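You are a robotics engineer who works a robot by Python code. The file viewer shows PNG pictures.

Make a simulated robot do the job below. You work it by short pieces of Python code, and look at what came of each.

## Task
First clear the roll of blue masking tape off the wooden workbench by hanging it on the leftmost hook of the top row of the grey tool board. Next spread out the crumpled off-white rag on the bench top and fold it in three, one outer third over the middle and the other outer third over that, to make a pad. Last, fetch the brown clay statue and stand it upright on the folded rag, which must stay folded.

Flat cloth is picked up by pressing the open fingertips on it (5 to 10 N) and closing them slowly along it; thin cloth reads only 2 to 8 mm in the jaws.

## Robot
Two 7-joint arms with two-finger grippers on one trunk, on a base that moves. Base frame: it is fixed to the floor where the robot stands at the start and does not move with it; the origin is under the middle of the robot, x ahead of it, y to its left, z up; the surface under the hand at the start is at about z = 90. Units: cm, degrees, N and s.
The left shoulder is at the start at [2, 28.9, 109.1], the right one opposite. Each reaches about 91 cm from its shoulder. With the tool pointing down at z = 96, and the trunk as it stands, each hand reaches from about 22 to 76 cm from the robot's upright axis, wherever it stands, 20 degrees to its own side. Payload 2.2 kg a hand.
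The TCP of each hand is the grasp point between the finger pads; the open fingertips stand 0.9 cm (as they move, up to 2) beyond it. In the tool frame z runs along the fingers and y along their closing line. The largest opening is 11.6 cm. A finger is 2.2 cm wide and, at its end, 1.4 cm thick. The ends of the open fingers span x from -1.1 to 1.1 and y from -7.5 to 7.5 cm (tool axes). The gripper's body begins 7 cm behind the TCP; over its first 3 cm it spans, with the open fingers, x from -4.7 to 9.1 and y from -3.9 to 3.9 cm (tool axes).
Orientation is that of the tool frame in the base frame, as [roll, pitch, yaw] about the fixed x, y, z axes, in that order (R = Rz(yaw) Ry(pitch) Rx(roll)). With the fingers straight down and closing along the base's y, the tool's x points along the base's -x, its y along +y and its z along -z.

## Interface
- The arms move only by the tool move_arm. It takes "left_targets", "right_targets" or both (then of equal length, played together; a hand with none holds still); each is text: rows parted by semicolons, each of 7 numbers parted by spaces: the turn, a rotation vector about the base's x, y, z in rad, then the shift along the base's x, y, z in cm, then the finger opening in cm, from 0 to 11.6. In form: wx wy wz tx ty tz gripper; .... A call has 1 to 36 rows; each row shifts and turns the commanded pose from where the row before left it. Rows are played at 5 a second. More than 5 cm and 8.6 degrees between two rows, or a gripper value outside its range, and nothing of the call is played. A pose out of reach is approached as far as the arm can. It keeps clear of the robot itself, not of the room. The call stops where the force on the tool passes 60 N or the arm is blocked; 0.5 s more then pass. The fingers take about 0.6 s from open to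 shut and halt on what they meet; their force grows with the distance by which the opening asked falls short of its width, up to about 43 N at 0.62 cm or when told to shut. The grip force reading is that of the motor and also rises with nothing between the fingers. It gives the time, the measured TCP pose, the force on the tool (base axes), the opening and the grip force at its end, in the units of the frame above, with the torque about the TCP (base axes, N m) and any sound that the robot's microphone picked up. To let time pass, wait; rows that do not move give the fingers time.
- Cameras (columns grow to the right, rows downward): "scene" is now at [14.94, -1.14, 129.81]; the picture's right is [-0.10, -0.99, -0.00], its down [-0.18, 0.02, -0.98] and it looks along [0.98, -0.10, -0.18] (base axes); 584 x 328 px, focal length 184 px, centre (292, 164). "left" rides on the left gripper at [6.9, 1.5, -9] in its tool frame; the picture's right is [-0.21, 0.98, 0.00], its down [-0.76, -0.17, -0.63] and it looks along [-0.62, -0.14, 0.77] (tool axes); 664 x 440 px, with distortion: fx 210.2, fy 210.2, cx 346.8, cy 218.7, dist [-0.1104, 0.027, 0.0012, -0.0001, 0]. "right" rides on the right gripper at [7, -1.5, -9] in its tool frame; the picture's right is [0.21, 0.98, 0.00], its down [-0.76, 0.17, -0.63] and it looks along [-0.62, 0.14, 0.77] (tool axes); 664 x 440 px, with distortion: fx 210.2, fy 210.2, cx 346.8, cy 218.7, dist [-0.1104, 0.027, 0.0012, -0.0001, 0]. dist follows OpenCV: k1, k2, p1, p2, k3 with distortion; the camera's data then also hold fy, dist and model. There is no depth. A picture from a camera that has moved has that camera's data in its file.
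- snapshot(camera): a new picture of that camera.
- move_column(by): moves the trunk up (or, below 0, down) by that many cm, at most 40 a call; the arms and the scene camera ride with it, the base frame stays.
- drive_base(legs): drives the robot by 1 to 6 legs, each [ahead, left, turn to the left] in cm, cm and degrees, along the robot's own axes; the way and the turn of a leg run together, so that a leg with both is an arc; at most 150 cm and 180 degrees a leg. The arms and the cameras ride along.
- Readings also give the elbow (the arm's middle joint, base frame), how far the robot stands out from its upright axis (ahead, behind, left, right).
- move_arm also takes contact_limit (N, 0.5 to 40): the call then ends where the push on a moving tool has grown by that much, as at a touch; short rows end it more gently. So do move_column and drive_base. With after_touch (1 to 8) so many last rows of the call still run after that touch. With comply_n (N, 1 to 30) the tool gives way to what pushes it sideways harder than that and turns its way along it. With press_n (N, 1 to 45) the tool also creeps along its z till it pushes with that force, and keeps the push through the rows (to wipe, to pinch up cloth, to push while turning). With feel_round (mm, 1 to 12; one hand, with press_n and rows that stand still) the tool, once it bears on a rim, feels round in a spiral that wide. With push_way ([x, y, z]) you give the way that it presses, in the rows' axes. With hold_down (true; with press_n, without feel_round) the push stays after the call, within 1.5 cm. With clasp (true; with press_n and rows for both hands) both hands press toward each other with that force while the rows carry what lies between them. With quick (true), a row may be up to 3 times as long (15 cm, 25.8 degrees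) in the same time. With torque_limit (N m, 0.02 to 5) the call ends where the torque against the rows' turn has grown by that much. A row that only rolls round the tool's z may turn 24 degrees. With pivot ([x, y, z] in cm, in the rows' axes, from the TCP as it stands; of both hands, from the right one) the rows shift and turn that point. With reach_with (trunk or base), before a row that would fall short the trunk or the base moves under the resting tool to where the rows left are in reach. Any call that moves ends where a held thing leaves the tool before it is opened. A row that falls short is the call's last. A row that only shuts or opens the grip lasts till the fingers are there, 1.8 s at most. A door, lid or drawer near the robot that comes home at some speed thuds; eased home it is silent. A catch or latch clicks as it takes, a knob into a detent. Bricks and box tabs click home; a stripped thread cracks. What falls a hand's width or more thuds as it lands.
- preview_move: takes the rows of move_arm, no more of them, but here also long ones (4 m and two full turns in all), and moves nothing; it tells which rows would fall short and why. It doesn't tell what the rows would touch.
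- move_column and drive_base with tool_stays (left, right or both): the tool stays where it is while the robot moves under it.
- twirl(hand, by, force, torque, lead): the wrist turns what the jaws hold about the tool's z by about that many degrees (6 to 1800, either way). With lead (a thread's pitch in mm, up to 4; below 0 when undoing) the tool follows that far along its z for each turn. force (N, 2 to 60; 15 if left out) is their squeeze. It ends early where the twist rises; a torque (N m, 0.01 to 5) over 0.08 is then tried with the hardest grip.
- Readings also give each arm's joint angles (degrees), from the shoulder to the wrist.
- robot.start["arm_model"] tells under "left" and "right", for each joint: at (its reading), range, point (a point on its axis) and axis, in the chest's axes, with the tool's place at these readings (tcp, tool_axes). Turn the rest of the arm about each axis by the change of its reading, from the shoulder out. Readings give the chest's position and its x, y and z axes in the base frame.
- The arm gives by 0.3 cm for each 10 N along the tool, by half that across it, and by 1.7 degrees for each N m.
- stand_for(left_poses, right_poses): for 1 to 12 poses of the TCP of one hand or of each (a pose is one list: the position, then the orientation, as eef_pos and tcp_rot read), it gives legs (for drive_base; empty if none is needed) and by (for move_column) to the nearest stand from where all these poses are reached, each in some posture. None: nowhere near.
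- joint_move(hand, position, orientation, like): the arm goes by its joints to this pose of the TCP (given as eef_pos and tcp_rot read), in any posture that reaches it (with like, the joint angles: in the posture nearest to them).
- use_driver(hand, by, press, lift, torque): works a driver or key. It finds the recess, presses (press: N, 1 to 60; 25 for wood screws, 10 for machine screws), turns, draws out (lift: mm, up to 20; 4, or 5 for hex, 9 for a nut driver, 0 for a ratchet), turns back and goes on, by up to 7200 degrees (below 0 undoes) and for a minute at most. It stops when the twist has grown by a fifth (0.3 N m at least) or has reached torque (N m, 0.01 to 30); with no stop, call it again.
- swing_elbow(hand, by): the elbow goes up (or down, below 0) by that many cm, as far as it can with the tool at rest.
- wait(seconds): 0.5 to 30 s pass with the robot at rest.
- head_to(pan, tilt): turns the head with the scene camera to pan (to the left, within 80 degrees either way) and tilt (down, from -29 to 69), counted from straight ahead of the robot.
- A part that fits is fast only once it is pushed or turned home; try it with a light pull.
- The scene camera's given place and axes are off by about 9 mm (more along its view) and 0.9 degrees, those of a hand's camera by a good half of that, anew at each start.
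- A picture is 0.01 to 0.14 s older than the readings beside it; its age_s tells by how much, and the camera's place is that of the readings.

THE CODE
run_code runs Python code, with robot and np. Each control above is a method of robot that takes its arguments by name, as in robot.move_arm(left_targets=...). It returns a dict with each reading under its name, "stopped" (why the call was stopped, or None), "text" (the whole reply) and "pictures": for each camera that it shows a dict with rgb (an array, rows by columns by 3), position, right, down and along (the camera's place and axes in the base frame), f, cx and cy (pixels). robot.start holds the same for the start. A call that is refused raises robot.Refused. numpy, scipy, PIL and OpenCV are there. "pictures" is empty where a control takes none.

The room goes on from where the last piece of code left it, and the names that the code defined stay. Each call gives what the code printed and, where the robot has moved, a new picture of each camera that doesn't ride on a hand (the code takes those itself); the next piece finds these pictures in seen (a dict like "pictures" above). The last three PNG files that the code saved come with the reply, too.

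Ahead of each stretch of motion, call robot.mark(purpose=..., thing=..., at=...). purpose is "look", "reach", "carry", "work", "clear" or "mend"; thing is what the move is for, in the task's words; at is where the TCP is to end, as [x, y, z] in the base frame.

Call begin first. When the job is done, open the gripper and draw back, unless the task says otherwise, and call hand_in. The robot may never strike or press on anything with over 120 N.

Request:
begin()

```text
The code runs in /workdir/runs/start0.
time_s: 0.0
left_eef_pos: [59.28, 17.21, 99.91]
left_tcp_rot: [180.0, -0.2, 179.9]
left_ft_force: [0.1, -0.1, 0.7]
left_ft_torque: [-0.02, 0.01, 0.03]
left_grip_width: 11.41
left_grip_force: 0.1
left_joint angles: [138.2, -6.6, 10.0, 75.8, -2.1, -61.8, 12.8]
left_elbow: [28.44, 23.94, 133.79]
right_eef_pos: [55.92, -26.25, 99.85]
right_tcp_rot: [-180.0, -0.1, 179.9]
right_ft_force: [-0.2, -0.2, -0.3]
right_ft_torque: [0.0, 0.02, -0.01]
right_grip_width: 11.44
right_grip_force: 0.0
right_joint angles: [144.4, 0.3, 4.6, 88.1, -3.5, -56.3, 5.5]
right_elbow: [25.79, -28.83, 136.88]
trunk travel left (down, up): [-23.5, 25.5]
robot x, y, heading: [-0.15, -0.18, 0.4]
stands out: [64.2, 30.7, 35.2, 34.7]
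chest position: [0.46, 0.05, 108.96]
chest axes: [[1.0, 0.0, -0.0046], [0.0, 1.0, 0.0005], [0.0046, -0.0005, 1.0]]
head pan, tilt: [-5.8, 10.0]
at 0 s; pictures: scene
```

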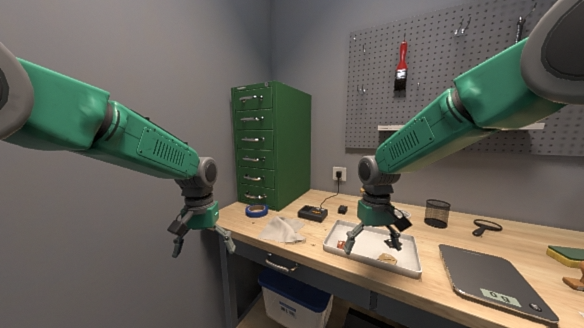

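```python
from PIL import Image
import cv2, json
print(robot.start.keys())
print(robot.start['arm_model'])
def save(p,name,scale=1,box=None):
    im=Image.fromarray(p['rgb'] if isinstance(p,dict) else p)
    if box: im=im.crop(box)
    im=im.resize((int(im.width*scale),int(im.height*scale)),Image.BICUBIC); im.save(name)
def snap(c):
    return robot.snapshot(camera=c)['pictures'][c]
s0=snap('scene');l0=snap('left');r0=snap('right')
for p in (s0,l0,r0): print({k:v for k,v in p.items() if k!='rgb'})
save(s0,'s.png',3);save(l0,'l.png',2);save(r0,'r.png',2)
```

```text
dict_keys(['stopped', 'text', 'time_s', 'left_eef_pos', 'left_tcp_rot', 'left_ft_force', 'left_ft_torque', 'left_grip_width', 'left_grip_force', 'left_joint angles', 'left_elbow', 'right_eef_pos', 'right_tcp_rot', 'right_ft_force', 'right_ft_torque', 'right_grip_width', 'right_grip_force', 'right_joint angles', 'right_elbow', 'trunk travel left (down, up)', 'robot x, y, heading', 'stands out', 'chest position', 'chest axes', 'head pan, tilt', 'pictures', 'arm_model'])
{'left': {'at': [138.17, -6.63, 9.98, 75.79, -2.05, -61.8, 12.8], 'range': [[-66.0, 170.0], [-23.0, 147.0], [-147.0, 147.0], [2.0, 144.0], [-164.0, 164.0], [-115.0, 115.0], [-172.0, 172.0]], 'point': [[1.49, 21.62, 0.1], [1.49, 28.92, 0.1], [8.69, 27.66, 8.21], [27.74, 24.19, 25.06], [38.47, 21.87, 22.82], [58.19, 17.41, 12.19], [58.24, 17.4, 6.69]], 'axis': [[0.0, -1.0, 0.0005], [-0.7482, 0.0004, 0.6634], [-0.659, 0.1151, -0.7433], [0.205, 0.9783, -0.0304], [-0.8633, 0.1954, 0.4653], [-0.2214, -0.9752, -0.0013], [-0.0082, 0.0005, 1.0]], 'slides': [False, False, False, False, False, False, False], 'tcp': [58.36, 17.4, -8.57], 'tool_axes': [[-1.0, -0.0001, -0.0082], [-0.0001, 1.0, -0.0005], [0.0082, -0.0005, -1.0]]}, 'right': {'at': [144.39, 0.3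, 4.57, 88.07, -3.5, -56.26, 5.48], 'range': [[-66.0, 170.0], [-23.0, 147.0], [-147.0, 147.0], [2.0, 144.0], [-164.0, 164.0], [-115.0, 115.0], [-172.0, 172.0]], 'point': [[1.49, -21.51, 0.12], [1.49, -28.8, 0.13], [7.81, -28.85, 9.03], [25.09, -28.73, 28.01], [35.76, -27.9, 24.72], [54.78, -26.09, 12.19], [54.83, -26.09, 6.69]], 'axis': [[0.0, -1.0, 0.0005], [0.8157, -0.0003, -0.5785], [0.5785, -0.0048, 0.8157], [-0.062, 0.9968, 0.0498], [0.8323, 0.0792, -0.5486], [0.0955, -0.9954, 0.0012], [0.0083, -0.0004, -1.0]], 'slides': [False, False, False, False, False, False, False], 'tcp': [54.95, -26.1, -8.57], 'tool_axes': [[-1.0, -0.0001, -0.0083], [0.0, 1.0, -0.0004], [0.0083, -0.0004, -1.0]]}}
{'position': array([ 14.94,  -1.14, 129.81]), 'right': array([-1.018e-01, -9.948e-01, -1.000e-04]), 'down': array([-0.177 ,  0.0182, -0.984 ]), 'along': array([ 0.9789, -0.1002, -0.178 ]), 'f': 184.2, 'cx': 292.0, 'cy': 164.0, 'age_s': 0.099}
{'position': array([ 52.4 ,  18.74, 108.96]), 'right': array([2.153e-01, 9.765e-01, 2.000e-04]), 'down': array([ 0.7576, -0.1671,  0.6309]), 'along': array([ 0.6162, -0.1358, -0.7758]), 'f': 210.2, 'cx': 346.8, 'cy': 218.7, 'fy': 210.2, 'dist': array([-1.104e-01,  2.700e-02,  1.200e-03, -1.000e-04,  0.000e+00]), 'model': 'radial', 'age_s': 0.104}
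{'position': array([ 48.89, -27.73, 109.06]), 'right': array([-2.160e-01,  9.764e-01,  2.000e-04]), 'down': array([0.7579, 0.1675, 0.6305]), 'along': array([ 0.6156,  0.1364, -0.7762]), 'f': 210.2, 'cx': 346.8, 'cy': 218.7, 'fy': 210.2, 'dist': array([-1.104e-01,  2.700e-02,  1.200e-03, -1.000e-04,  0.000e+00]), 'model': 'radial', 'age_s': 0.1}
at 0 s; pictures: s.png, l.png, r.png
```

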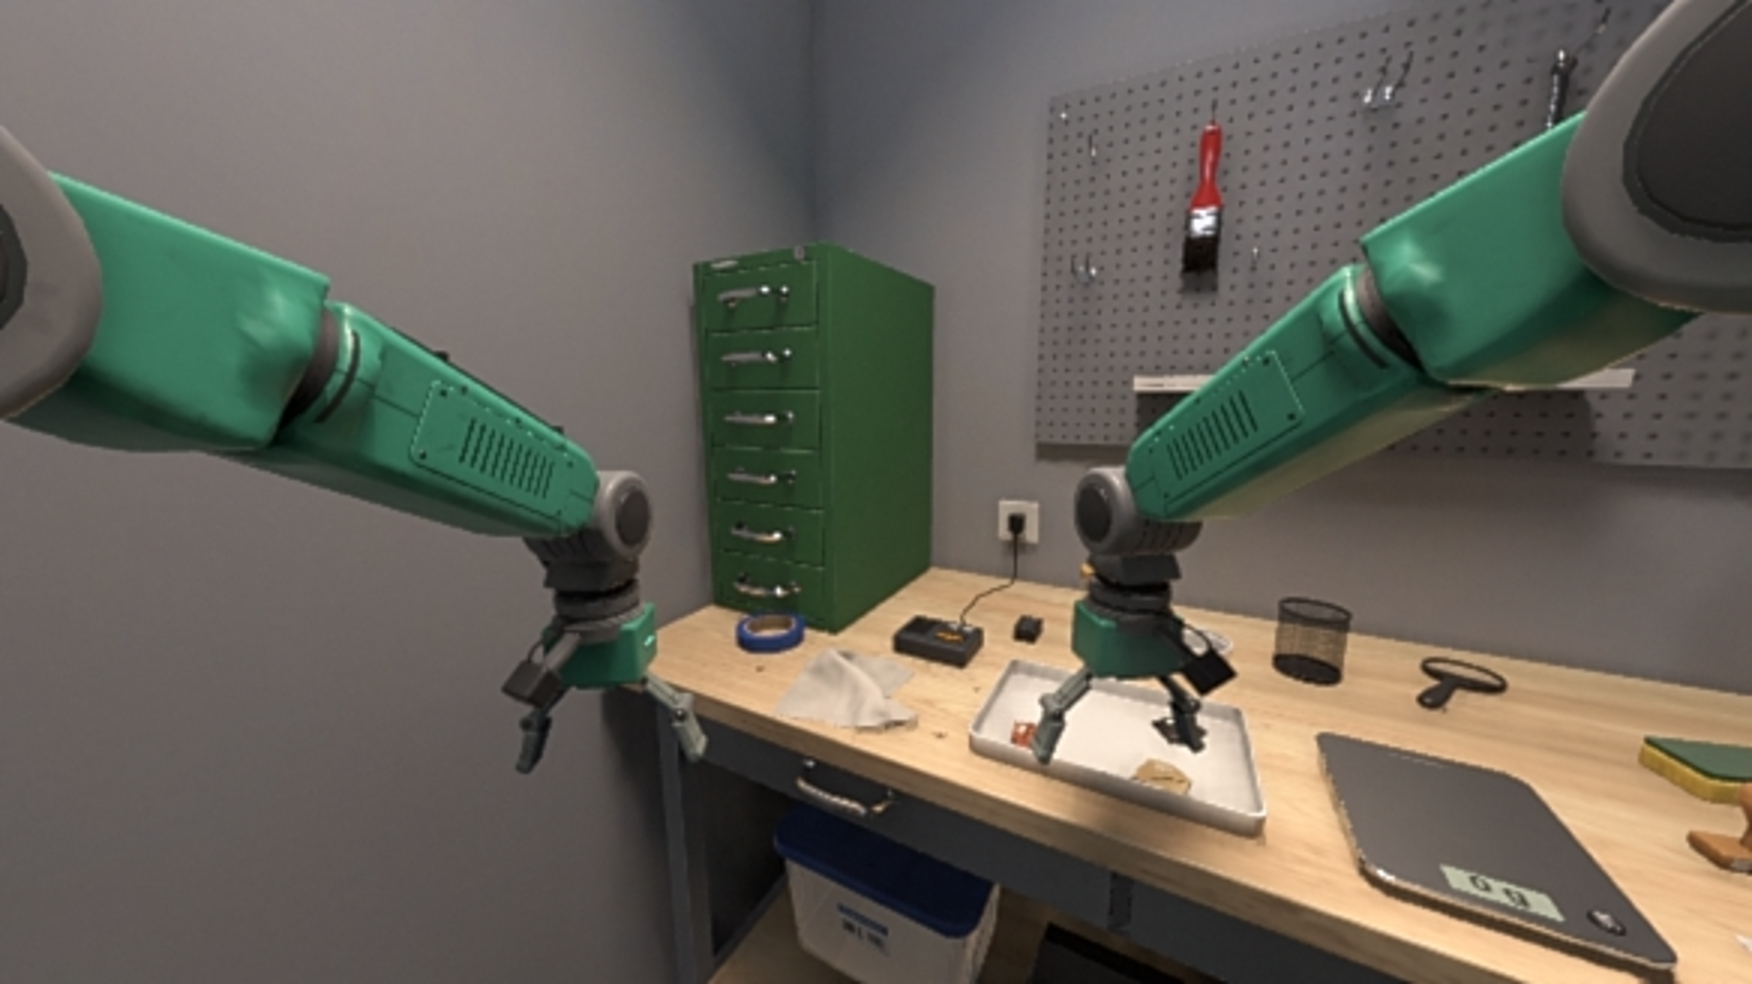

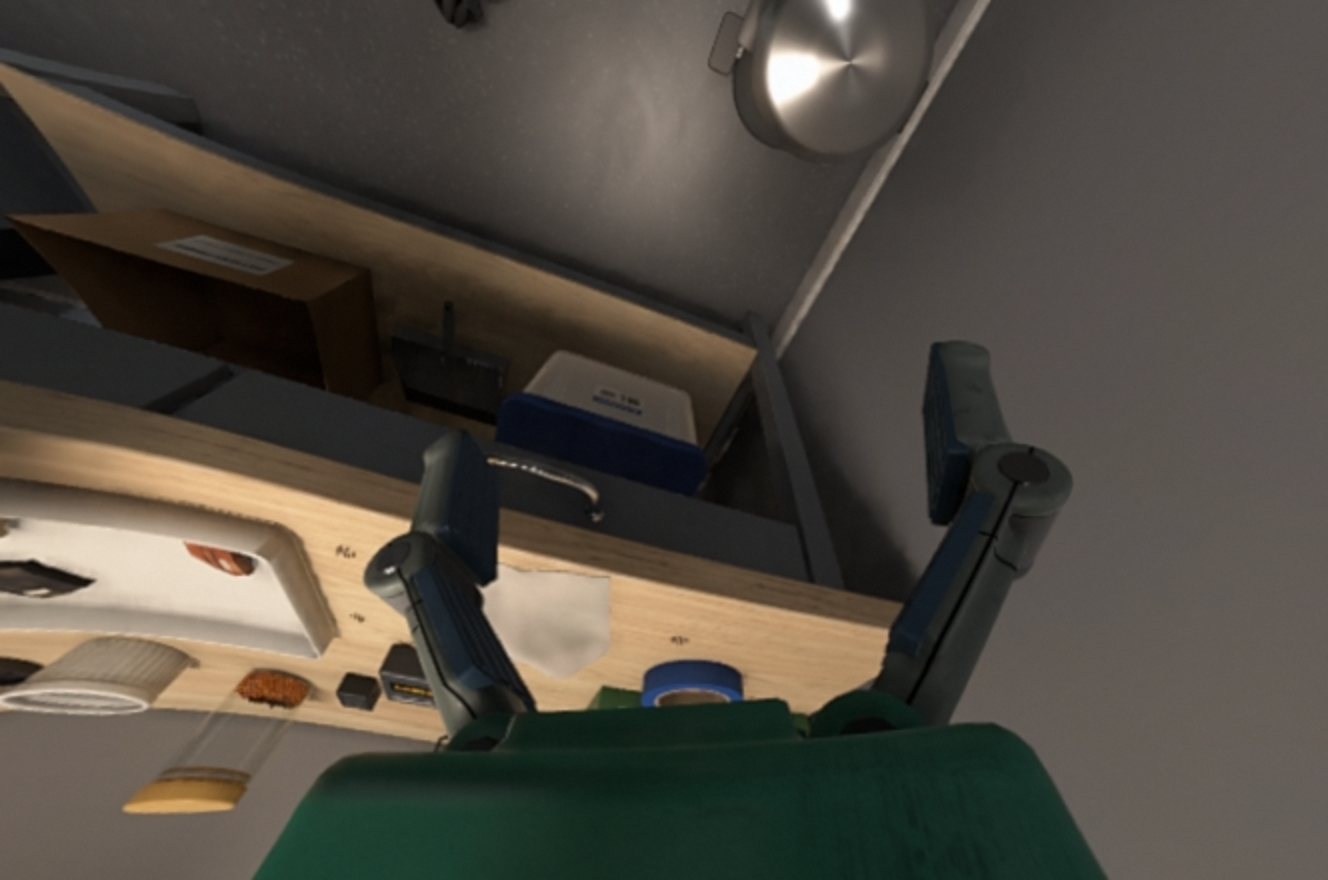

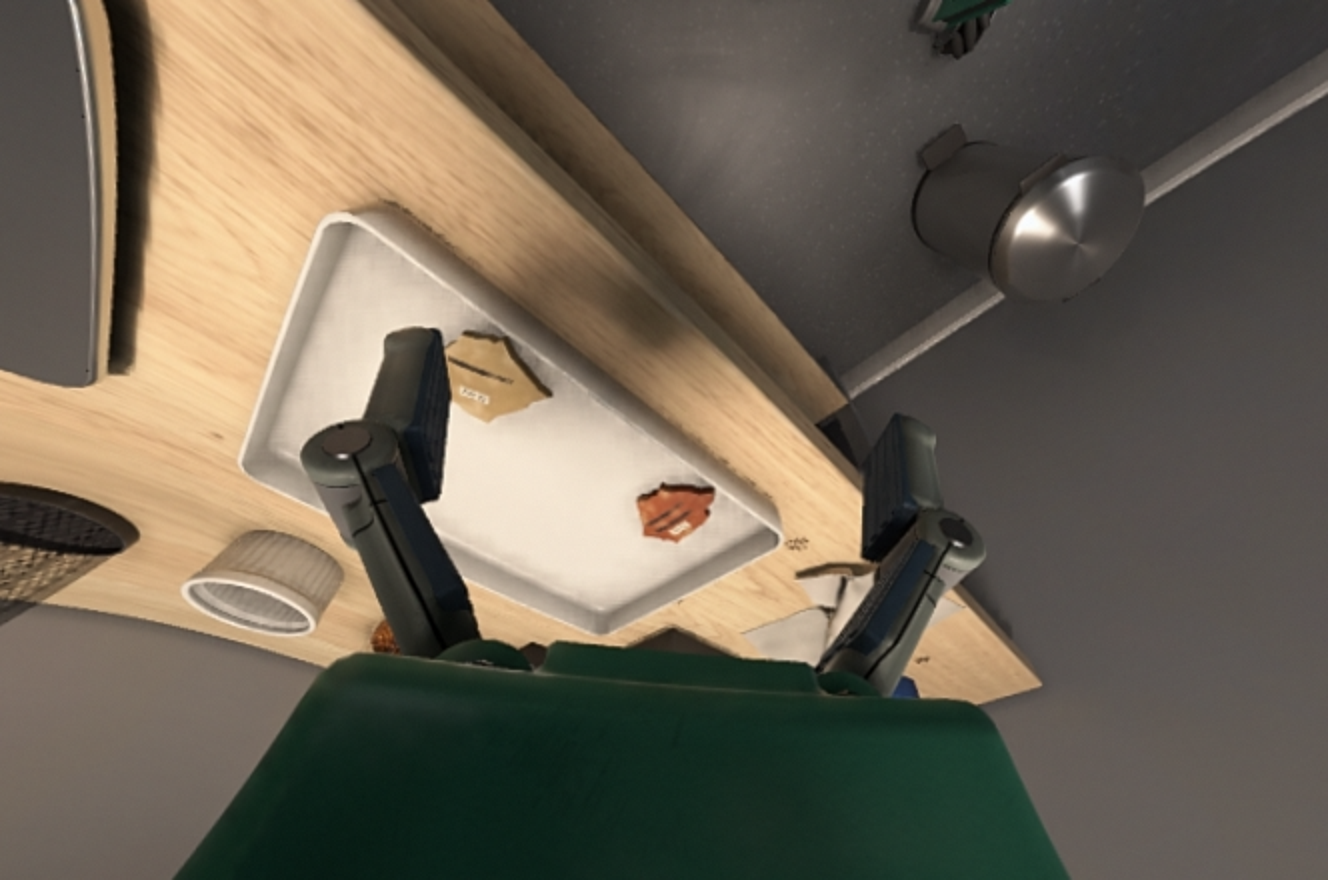

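```python
from scipy.spatial.transform import Rotation as Rot
np.set_printoptions(precision=2,suppress=True)
def ray(p,u,v):
    if 'dist' in p:
        K=np.array([[p['f'],0,p['cx']],[0,p['fy'],p['cy']],[0,0,1]])
        x,y=cv2.undistortPointsIter(np.array([[[u,v]]],float),K,np.array(p['dist']),None,None,(3,100,1e-9))[0,0]
    else:
        x=(u-p['cx'])/p['f'];y=(v-p['cy'])/p['f']
    d=np.array(p['along'])+x*np.array(p['right'])+y*np.array(p['down'])
    return np.array(p['position']),d/np.linalg.norm(d)
def onz(p,u,v,z=90):
    o,d=ray(p,u,v);return o+d*(z-o[2])/d[2]
def proj(p,X):
    q=np.array(X,float)-p['position'];z=q@p['along'];x=q@p['right']/z;y=q@p['down']/z
    if 'dist' in p:
        k1,k2,p1,p2,k3=p['dist'];r2=x*x+y*y;f=1+k1*r2+k2*r2*r2
        x,y=x*f+2*p1*x*y+p2*(r2+2*x*x),y*f+p1*(r2+2*y*y)+2*p2*x*y
    return np.array([p['cx']+p['f']*x,p['cy']+p['f']*y])
def tri(obs):
    A=np.zeros((3,3));b=np.zeros(3);rs=[]
    for p,u,v in obs:
        o,d=ray(p,u,v);M=np.eye(3)-np.outer(d,d);A+=M;b+=M@o;rs.append((o,M))
    X=np.linalg.solve(A,b);return X,[round(float(np.linalg.norm(M@(X-o))),2) for o,M in rs]
for n,(u,v) in dict(e1=(700,697),e2=(1440,950),e3=(1000,790),bl=(935,568),b2=(1740,692),tape=(770,640),ragl=(775,711),ragr=(917,721),cab=(835,632),cabl=(714,604)).items():
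    print(n,onz(s0,u/3,v/3))
print(tri([(s0,760/3,668/3),(l0,680/2,640/2),(r0,922/2,660/2)]))
print(tri([(s0,940/3,735/3),(l0,346/2,551/2),(r0,797/2,544/2)]))
robot.mark(purpose='look',thing='brown clay statue',at=[55.9,-26.3,99.9])
r=robot.head_to(pan=-60,tilt=15)
s1=snap('scene');save(s1,'s.png',3)
```

```text
e1 [84.27 15.24 90.  ]
e2 [ 44.12 -45.23  90.  ]
e3 [ 63.29 -18.76  90.  ]
bl [134.84 -27.05  90.  ]
b2 [  71.25 -124.01   90.  ]
tape [100.69   7.47  90.  ]
ragl [79.94  5.09 90.  ]
ragr [ 75.97 -12.45  90.  ]
cab [102.67  -3.17  90.  ]
cabl [117.56  19.44  90.  ]
(array([91.18,  8.52, 90.12]), [0.41, 0.55, 0.5])
(array([ 72.57, -14.59,  90.15]), [0.06, 0.19, 0.25])
at 2 s; pictures: scene, s.png
```

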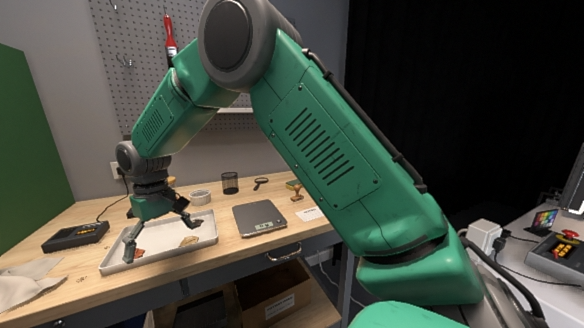

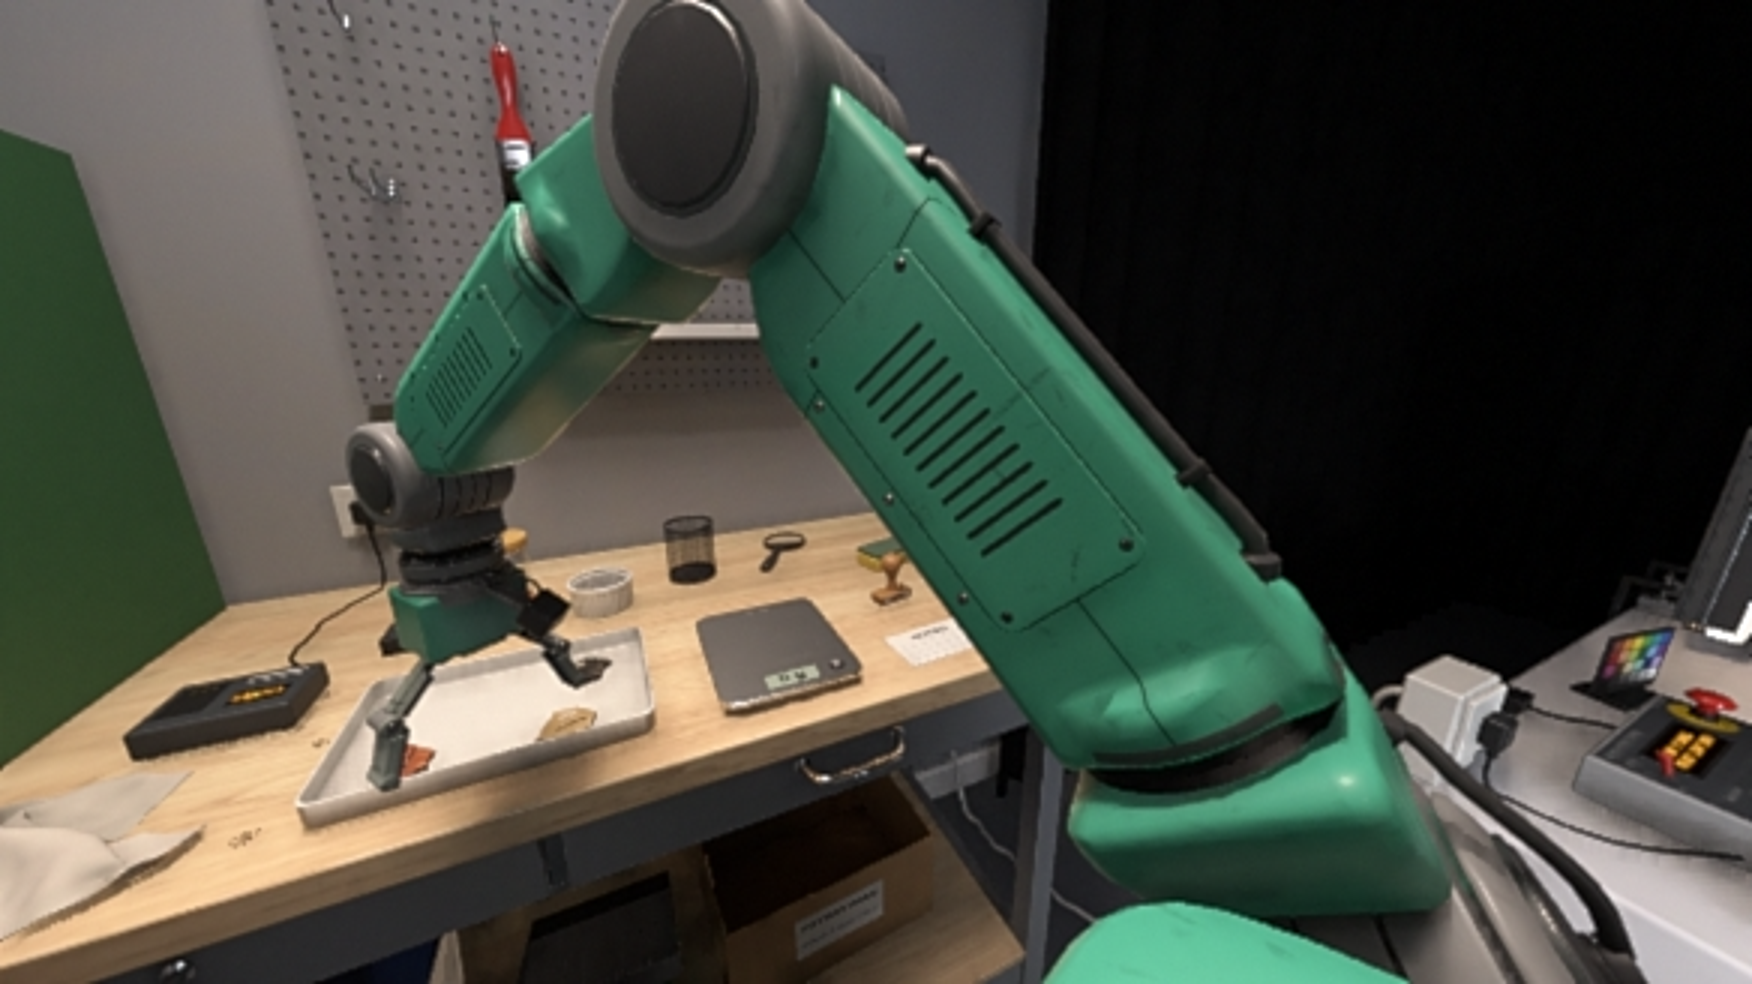

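```python
th=np.radians(-33.6)
Av=np.array([np.cos(th),np.sin(th),0]);Lv=np.array([-np.sin(th),np.cos(th),0]);Zv=np.array([0,0,1.])
B=np.array([Av,Lv,Zv]).T
def tob(X): return B.T@np.array(X,float)
def fromb(X): return B@np.array(X,float)
def ona(p,u,v,a):
    o,d=ray(p,u,v);return tob(o+d*(a-o@Av)/(d@Av))
for n,(u,v) in dict(e1=(700,697),e2=(1440,950),e3=(1000,790),bl=(935,568),b2=(1740,692),tape=(770,640),ragl=(775,711),ragr=(917,721),cab=(835,632),cabl=(714,604)).items():
    print(n,tob(onz(s0,u/3,v/3)))
for n,(u,v) in dict(e1=(0,955),e2=(990,668),bl=(228,605),b2=(870,512)).items():
    print(n,tob(onz(s1,u/3,v/3)))
X,e=tri([(l0,850/2,64/2),(r0,1080/2,243/2)]);print('bin lid',tob(X),e)
X,e=tri([(l0,725/2,42/2),(r0,942/2,147/2)]);print('bin pedal',tob(X),e)
print('wall',tob(onz(l0,775/2,335/2,0)),tob(onz(l0,958/2,0/2,0)),tob(onz(r0,845/2,378/2,0)),tob(onz(r0,1320/2,56/2,0)))
print('bench corner',tob(onz(r0,1042/2,685/2)))
print('wheel',tob(onz(r0,962/2,50/2,3)),onz(r0,962/2,50/2,3))
for a in (126,122,118):
    print('hook',ona(s0,1093/3,152/3,a),ona(s1,347/3,22/3,a),'tip',ona(s0,1091/3,133/3,a))
save(s0,'a.png',10,(335,20,435,110))
def ortho(p,a0,a1,l0_,l1,res=10,z=90):
    aa=np.arange(a1,a0,-1/res);ll=np.arange(l1,l0_,-1/res)
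    LL,AA=np.meshgrid(ll,aa)
    X=np.stack([AA,LL,np.full_like(AA,z)],-1)@B.T
    uv=proj(p,X.reshape(-1,3)).reshape(2,*AA.shape).astype(np.float32)
    im=cv2.remap(p['rgb'],uv[0]-.5,uv[1]-.5,cv2.INTER_CUBIC)
    im[((X-p['position'])@p['along'])<1]=0
    im=np.ascontiguousarray(im)
    for a in range(int(np.ceil(a0/5)*5),int(a1)+1,5):
        y=int((a1-a)*res);cv2.putText(im,str(a),(2,y),0,0.45,(0,255,255),1)
        for l in range(int(np.ceil(l0_/5)*5),int(l1)+1,5):
            x=int((l1-l)*res);cv2.drawMarker(im,(x,y),(0,120,255),cv2.MARKER_CROSS,6,1)
    for l in range(int(np.ceil(l0_/5)*5),int(l1)+1,5):
        cv2.putText(im,str(l),(int((l1-l)*res)-8,12),0,0.45,(0,255,255),1)
    return im
save(ortho(s0,55,130,-30,90),'b.png')
save(s0,'c.png',10,(230,190,340,260))
```

```text
e1 [61.76 59.33 90.  ]
e2 [ 61.78 -13.26  90.  ]
e3 [63.09 19.4  90.  ]
bl [127.27  52.09  90.  ]
b2 [127.97 -63.86  90.  ]
tape [79.73 61.94 90.  ]
ragl [63.77 48.48 90.  ]
ragr [70.17 31.67 90.  ]
cab [87.27 54.18 90.  ]
cabl [87.16 81.25 90.  ]
e1 [62.67 36.87 90.  ]
e2 [ 60.77 -41.82  90.  ]
bl [125.12  51.56  90.  ]
b2 [125.48 -56.65  90.  ]
bin lid [18.81 61.68 36.76] [0.62, 0.62]
bin pedal [18.64 45.6   0.6 ] [0.25, 0.25]
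wall [72.98 84.56  0.  ] [-4.09 84.83  0.  ] [68.13 82.96  0.  ] [-40.5   83.55   0.  ]
bench corner [62.68 79.42 90.  ]
wheel [ 8.74 31.56  3.  ] [24.74 21.45  3.  ]
hook [126.    23.19 171.76] [126.    22.7  170.81] tip [126.    23.73 174.93]
hook [122.    22.63 170.27] [122.    21.81 169.32] tip [122.    23.15 173.33]
hook [118.    22.06 168.78] [118.    20.93 167.84] tip [118.    22.57 171.73]
at 2 s; pictures: a.png, b.png, c.png
```

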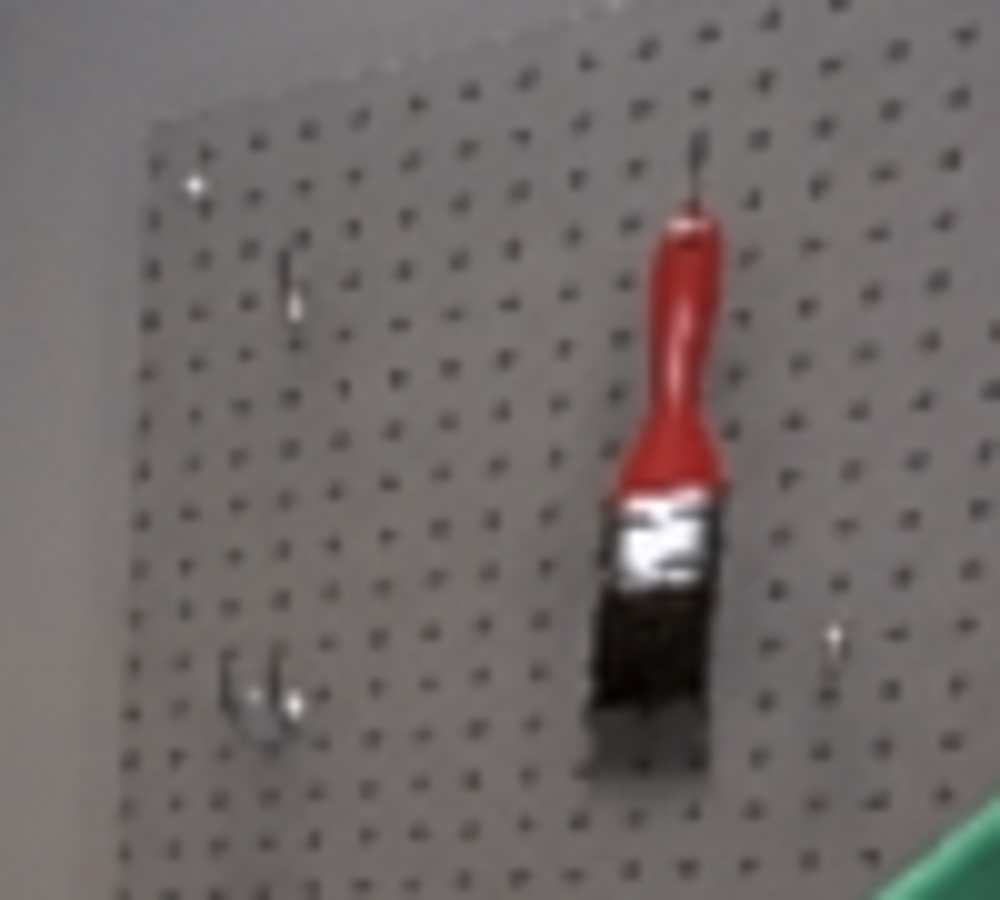

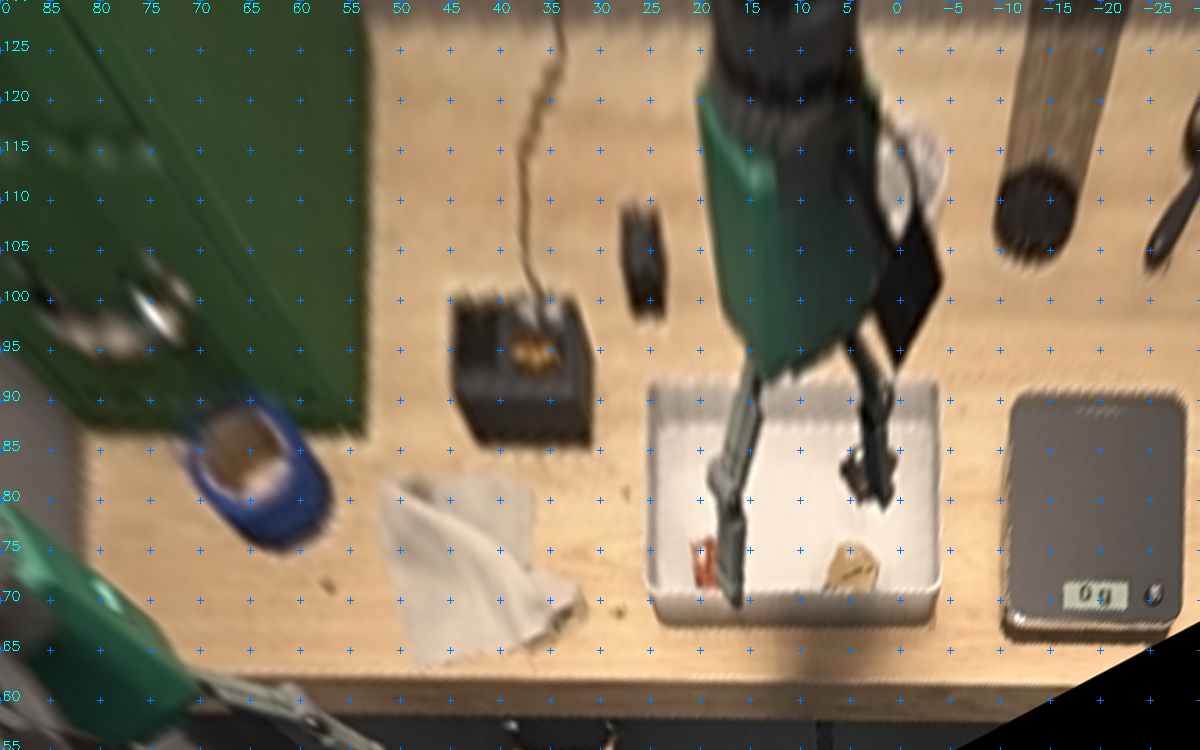

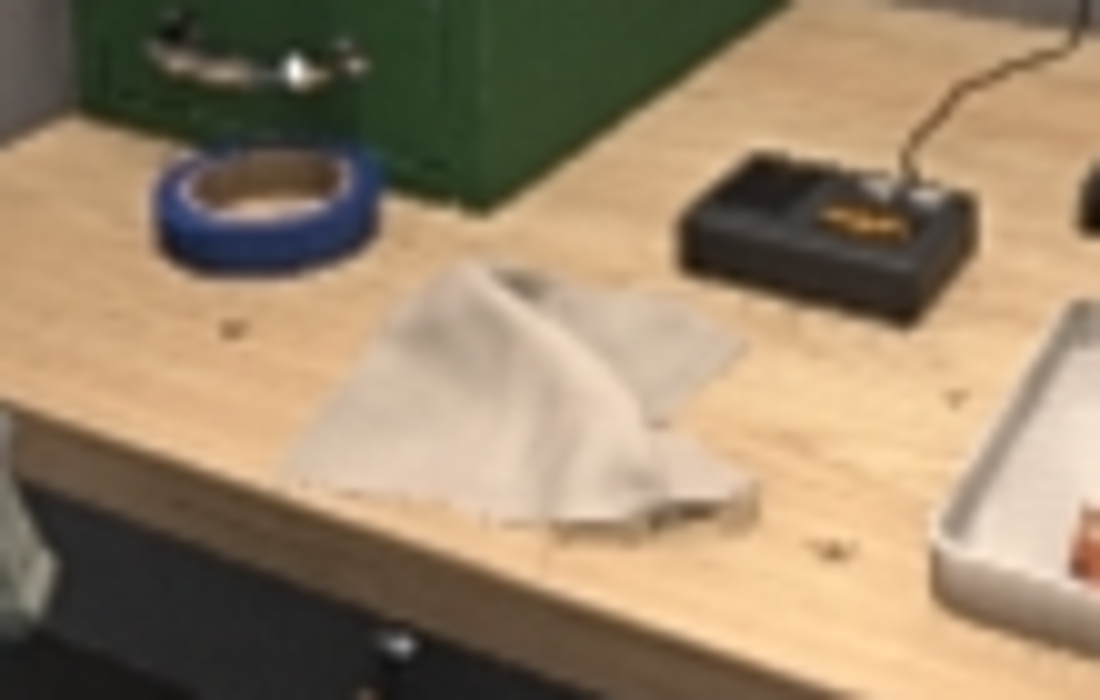

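```python
robot.mark(purpose='look',thing='floor in front of the workbench',at=[59.3,17.2,99.9])
r=robot.head_to(pan=0,tilt=55)
s2=snap('scene');save(s2,'s.png',3)
print({k:v for k,v in s2.items() if k!='rgb'})
save(ortho(s2,55,100,15,85,res=18),'b.png')
save(ortho(s2,-20,100,-60,90,res=8,z=5),'c.png')
```

```text
{'position': array([ 12.36,  -0.07, 122.16]), 'right': array([-0., -1., -0.]), 'down': array([-0.82,  0.  , -0.57]), 'along': array([ 0.57, -0.  , -0.82]), 'f': 184.2, 'cx': 292.0, 'cy': 164.0, 'age_s': 0.103}
at 3 s; pictures: scene, s.png, b.png, c.png
```

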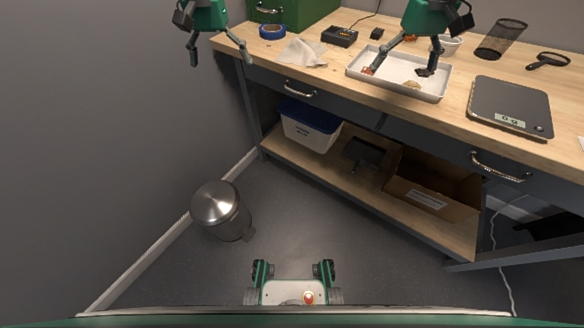

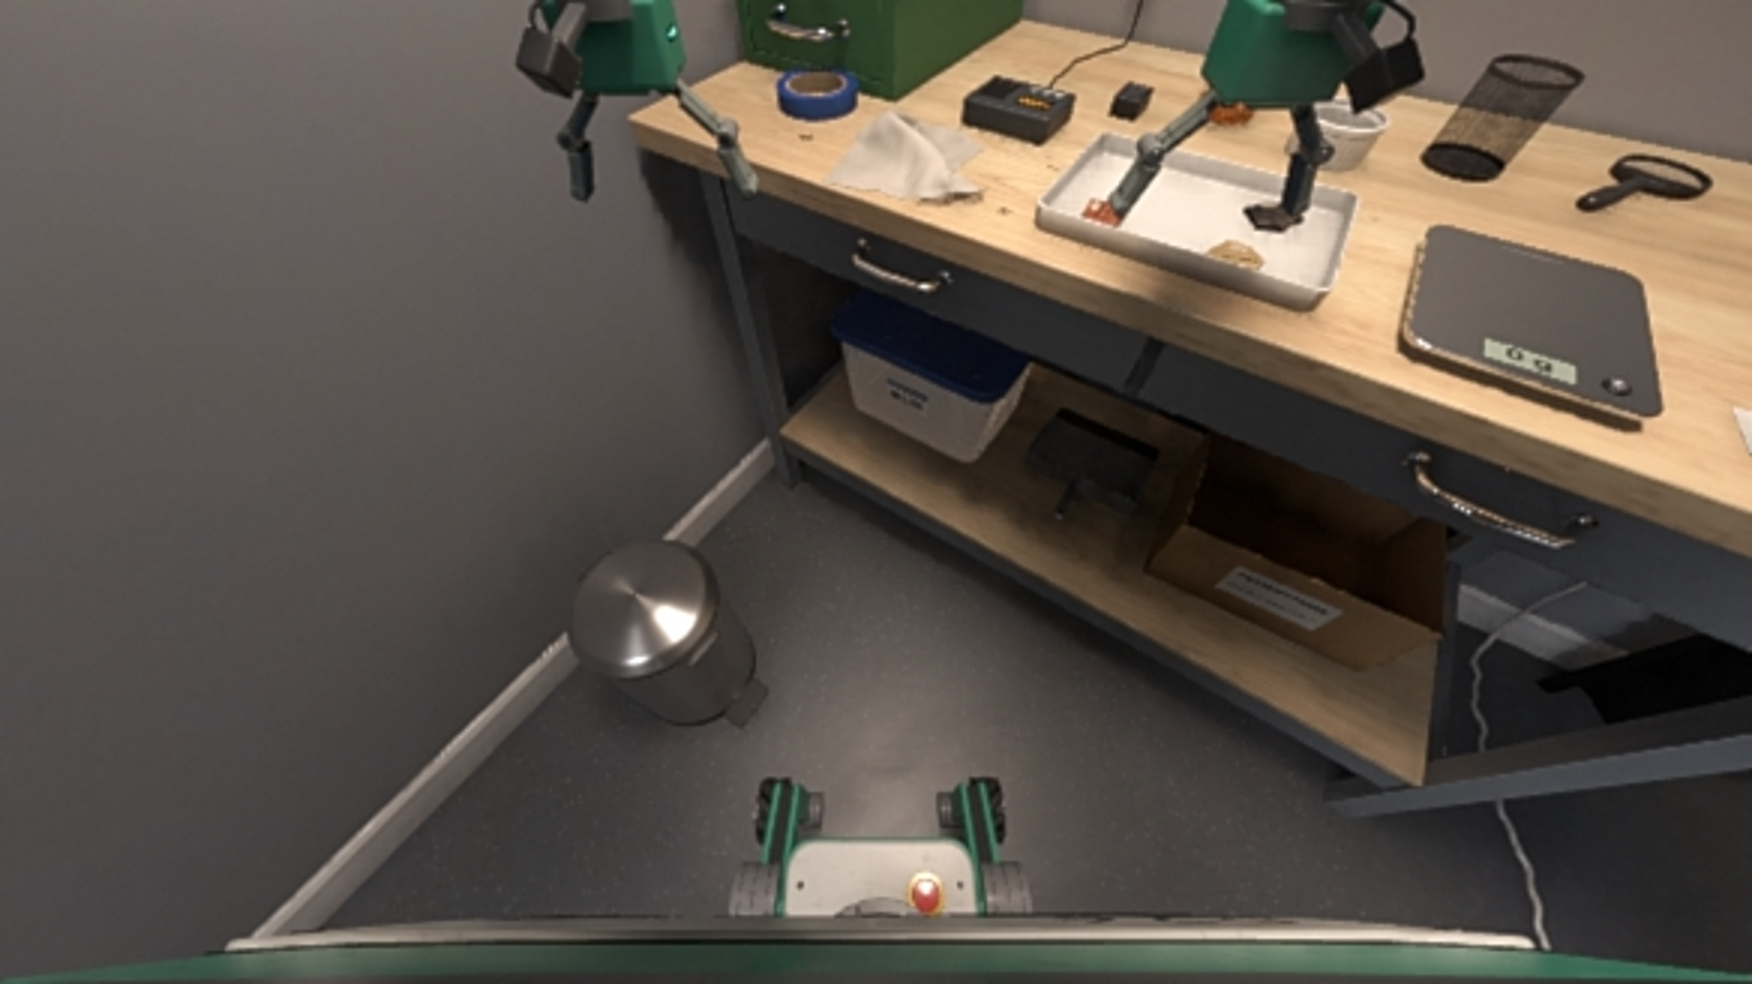

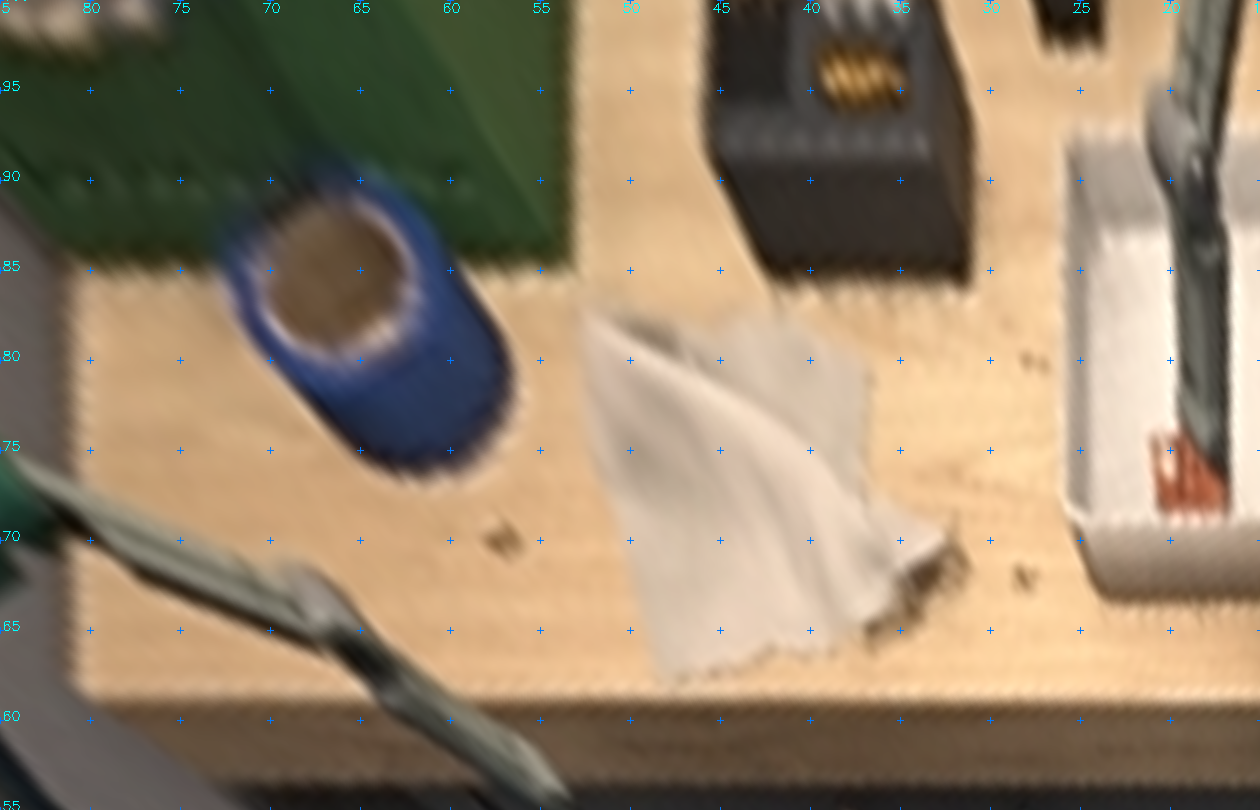

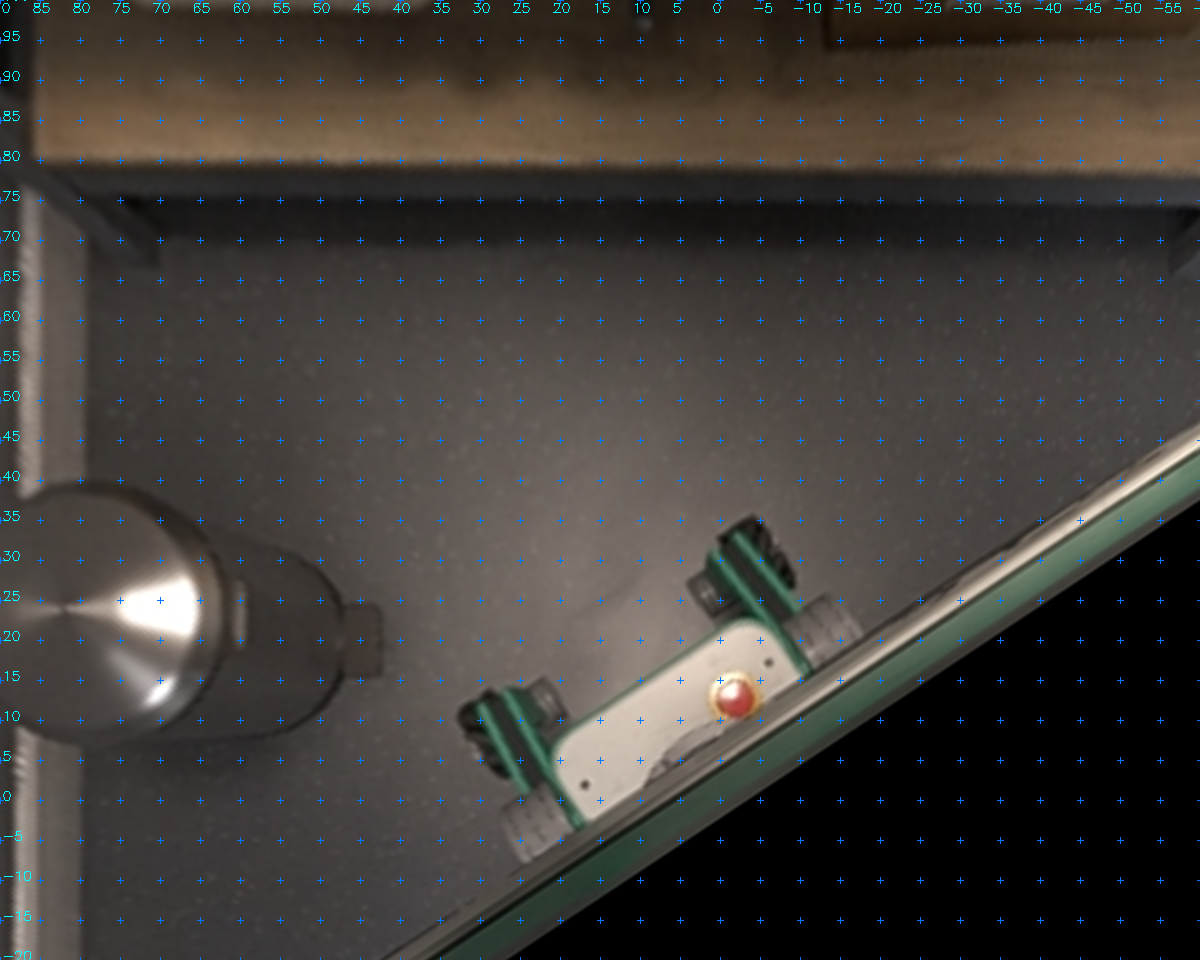

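```python
for n,(u,v,z) in dict(wf=(765,778,7),ws=(754,820,7),mid=(731,890,18),wfr=(990,778,7),wsr=(1006,820,7),midr=(1031,890,18),p1=(768,690,2),p2=(743,728,2),leg=(790,487,0),leg2=(1330,800,0),sh1=(782,435,20),sh2=(1424,785,20)).items():
    X=onz(s2,u/3,v/3,z);print(n,X,tob(X))
X,e=tri([(s2,782/3,435/3),(l0,757/2,350/2)]);print('shelf',tob(X),e)
from scipy.optimize import least_squares
AM=robot.start['arm_model']
def fk(h,q,pts=False):
    m=AM[h];R=np.eye(3);t=np.zeros(3);P=[]
    for i in range(7):
        p=np.array(m['point'][i]);a=np.array(m['axis'][i]);a=a/np.linalg.norm(a)
        P.append(R@p+t)
        Ri=Rot.from_rotvec(a*np.radians(q[i]-m['at'][i])).as_matrix()
        t=t+R@(p-Ri@p);R=R@Ri
    X=R@np.array(m['tcp'])+t;Rt=R@np.array(m['tool_axes']).T
    return (X,Rt,np.array(P)) if pts else (X,Rt)
def ik(h,Xb,Rb,stand,q0=None,w=0.003):
    # Xb,Rb in bench frame; stand=(A,L,heading rel bench,z chest)
    Rc=Rot.from_euler('z',stand[2],degrees=True).as_matrix();c=np.array([stand[0],stand[1],stand[3]])+Rc@[0.6,0,0]
    X=Rc.T@(np.array(Xb)-c);R=Rc.T@Rb
    m=AM[h];lo,hi=np.array(m['range']).T
    q0=np.array(m['at'] if q0 is None else q0,float)
    def f(q):
        x,r=fk(h,q);return np.r_[x-X,30*Rot.from_matrix(r@R.T).as_rotvec(),w*(q-q0)]
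    s=least_squares(f,np.clip(q0,lo+1,hi-1),bounds=(lo,hi))
    P=fk(h,s.x,True)[2]@Rc.T+c
    return s.x,round(float(np.linalg.norm(s.fun[:6])),2),P[3],P[5]
def Rz(a): return Rot.from_euler('z',a,degrees=True).as_matrix()
def Ry(a): return Rot.from_euler('y',a,degrees=True).as_matrix()
def Rx(a): return Rot.from_euler('x',a,degrees=True).as_matrix()
R0=np.diag([-1.,1,-1])
def tool(yaw,tilt=0,roll=0): return Rz(yaw)@Ry(-tilt)@R0@Rz(roll)  # bench frame; tilt: fingers point toward yaw direction
for st in [(29,11,45),(29,12,40),(30,10,50)]:
    print(st)
    for yaw,t in [(90,20),(90,30),(75,25)]:
        P=np.array([79,61.7,92.3])+Rz(yaw)@[0,4.5,0]
        print(' tape',yaw,t,ik('right',P,tool(yaw,t),st+(109,)))
    for t in (20,30):
        for P,roll in (([122,27,171],0),([122,22.5,166.5],-90)):
            print(' hook',t,roll,ik('right',P,Rx(roll)@tool(0,90+t),st+(134.4,)))
```

```text
wf [27.34 20.7   7.  ] [11.32 32.37  7.  ]
ws [20.58 21.91  7.  ] [ 5.02 29.63  7.  ]
mid [10.56 22.17 18.  ] [-3.47 24.31 18.  ]
wfr [ 27.3 -21.3   7. ] [34.52 -2.63  7.  ]
wsr [ 20.54 -23.37   7.  ] [30.04 -8.1   7.  ]
midr [ 10.52 -23.72  18.  ] [ 21.89 -13.93  18.  ]
p1 [44.7  22.86  2.  ] [24.58 43.77  2.  ]
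p2 [37.14 27.13  2.  ] [15.92 43.15  2.  ]
leg [98.83 23.2   0.  ] [69.47 74.02  0.  ]
leg2 [ 24.32 -88.07   0.  ] [ 69.  -59.9   0. ]
sh1 [100.12  22.69  20.  ] [70.83 74.3  20.  ]
sh2 [ 24.51 -90.13  20.  ] [ 70.29 -61.51  20.  ]
shelf [71.69 75.61 18.15] [0.24, 0.24]
(29, 11, 45)
 tape 90 20 (array([115.02, -17.92,  20.52,  46.11,  -4.92, -49.7 , -19.54]), 0.0, array([ 65.  ,  23.58, 121.12]), array([ 74.49,  54.6 , 111.81]))
 tape 90 30 (array([118.89, -12.33,  26.15,  59.99,  -8.3 , -32.29, -19.71]), 0.0, array([ 67.14,  21.31, 123.84]), array([ 74.5 ,  51.32, 110.28]))
 tape 75 25 (array([117.78, -21.18,  16.29,  50.8 ,  -4.19, -40.4 ,  -2.4 ]), 0.0, array([ 62.95,  23.97, 122.28]), array([ 72.38,  54.39, 111.12]))
 hook 20 0 (array([116.28,  -5.86, -86.76,  32.93, -11.32, -14.8 ,  80.36]), 0.01, array([ 73.56,  15.71, 150.69]), array([102.49,  27.  , 163.91]))
 hook 20 -90 (array([146.23,   9.03, -22.62,  54.72, -46.89,  -1.75, -37.84]), 0.0, array([ 71.37,   2.9 , 162.75]), array([102.49,  15.4 , 166.5 ]))
 hook 30 0 (array([ 105.73,   -4.12, -114.13,   34.21,   -3.34,  -12.93,   98.47]), 0.01, array([ 75.56,  16.53, 145.81]), array([104.01,  27.  , 160.64]))
 hook 30 -90 (array([149.38,  24.49,   1.83,  54.13, -55.92,  -4.16, -56.11]), 0.0, array([ 75.2 ,  -4.73, 161.57]), array([104.02,  12.12, 166.49]))
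(29, 12, 40)
 tape 90 20 (array([111.59, -23.  ,  20.48,  37.74,  -3.83, -54.12, -21.44]), 0.01, array([ 63.68,  23.38, 118.71]), array([ 74.49,  54.6 , 111.81]))
 tape 90 30 (array([116.75, -16.97,  27.43,  54.12,  -6.87, -35.51, -22.14]), 0.0, array([ 65.84,  20.98, 122.26]), array([ 74.49,  51.32, 110.28]))
 tape 75 25 (array([113.97, -23.  ,  23.46,  43.8 , -13.24, -44.46,  -0.15]), 0.0, array([ 63.2 ,  23.17, 120.05]), array([ 72.38,  54.39, 111.12]))
 hook 20 0 (array([117.52,   1.95, -50.99,  10.12, -46.68, -27.43,  82.69]), 0.33, array([ 76.76,   9.71, 149.71]), array([102.26,  26.77, 163.77]))
 hook 20 -90 (array([141.92,  10.  , -11.84,  46.83, -47.35,  -6.22, -43.27]), 0.0, array([ 72.21,   1.61, 160.88]), array([102.49,  15.4 , 166.49]))
 hook 30 0 (array([113.79,   2.39, -62.39,   9.66, -60.33, -27.8 , 106.3 ]), 0.22, array([ 77.67,   9.66, 147.98]), array([103.85,  26.85, 160.56]))
 hook 30 -90 (array([142.11,  23.84,  14.29,  46.14, -50.74,  -8.26, -67.14]), 0.01, array([ 75.66,  -4.71, 159.29]), array([104.01,  12.13, 166.49]))
(30, 10, 50)
 tape 90 20 (array([118.62, -13.63,  20.17,  54.61,  -6.22, -45.15, -16.67]), 0.0, array([ 66.71,  23.92, 123.51]), array([ 74.5 ,  54.6 , 111.81]))
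 tape 90 30 (array([121.7 ,  -8.63,  24.43,  66.65,  -9.63, -28.51, -16.31]), 0.0, array([ 68.73,  21.84, 125.65]), array([ 74.5 ,  51.32, 110.28]))
 tape 75 25 (array([121.03, -17.86,  15.14,  58.27,  -4.55, -36.51,   0.11]), 0.0, array([ 64.16,  24.48, 124.4 ]), array([ 72.38,  54.39, 111.12]))
 hook 20 0 (array([114.22,  -9.11, -96.38,  48.  ,  13.75,  -7.54,  61.46]), 0.01, array([ 72.55,  20.12, 149.94]), array([102.49,  27.  , 163.91]))
 hook 20 -90 (array([ 156.18,   22.36,   -5.35,   63.98, -110.96,  -15.88,    3.06]), 0.01, array([ 74.66,  -3.52, 164.04]), array([102.49,  15.4 , 166.51]))
 hook 30 0 (array([ 136.87,    8.33,  -18.22,   49.05, -133.48,  -43.58,  132.04]), 0.01, array([ 75.26,   9.45, 158.8 ]), array([104.01,  27.01, 160.64]))
 hook 30 -90 (array([156.61,  20.53, -14.7 ,  63.55, -56.57,   2.37, -45.69]), 0.0, array([ 74.07,  -3.28, 164.43]), array([104.02,  12.12, 166.49]))
at 3 s; pictures: none, as the robot has not moved
```

```python
def sweep(legs,p0=(0,0,0)):
    x=np.array(p0[:2],float);h=p0[2];out=[]
    for a,l,t in legs:
        for i in range(50):
            x=x+Rz(h+t/100)[:2,:2]@[a/50,l/50];h+=t/50
            d=[]
            for P in ([44.7,22.9],[37.1,27.1],fromb([28,52,0])[:2]):
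                q=Rz(-h)[:2,:2]@(np.array(P)-x);d.append(np.linalg.norm(np.maximum(np.abs(q)-[28,23],0)))
            out.append(min(d))
    return min(out),tob([*x,0]),h+33.6
T=fromb([31,10.5,0]);print(T)
l1=Rz(-6.7)@T;print(l1,sweep([[l1[0],l1[1],13.4]]))
for back in (10,15):
    M=T-Rz(13.4)@[back,0,0];l1=Rz(-6.7)@M;print(l1,sweep([[l1[0],l1[1],13.4],[back,0,0]]))
```

```text
[31.63 -8.41  0.  ]
[ 30.43 -12.04   0.  ] (np.float64(2.2385058757963625), array([30.93, 10.48,  0.  ]), 47.000000000000014)
[ 20.5  -13.21   0.  ] (np.float64(4.3931063224791345), array([30.94, 10.49,  0.  ]), 47.000000000000014)
[ 15.54 -13.79   0.  ] (np.float64(4.393106322479124), array([30.95, 10.5 ,  0.  ]), 47.000000000000014)
at 3 s; pictures: none, as the robot has not moved
```

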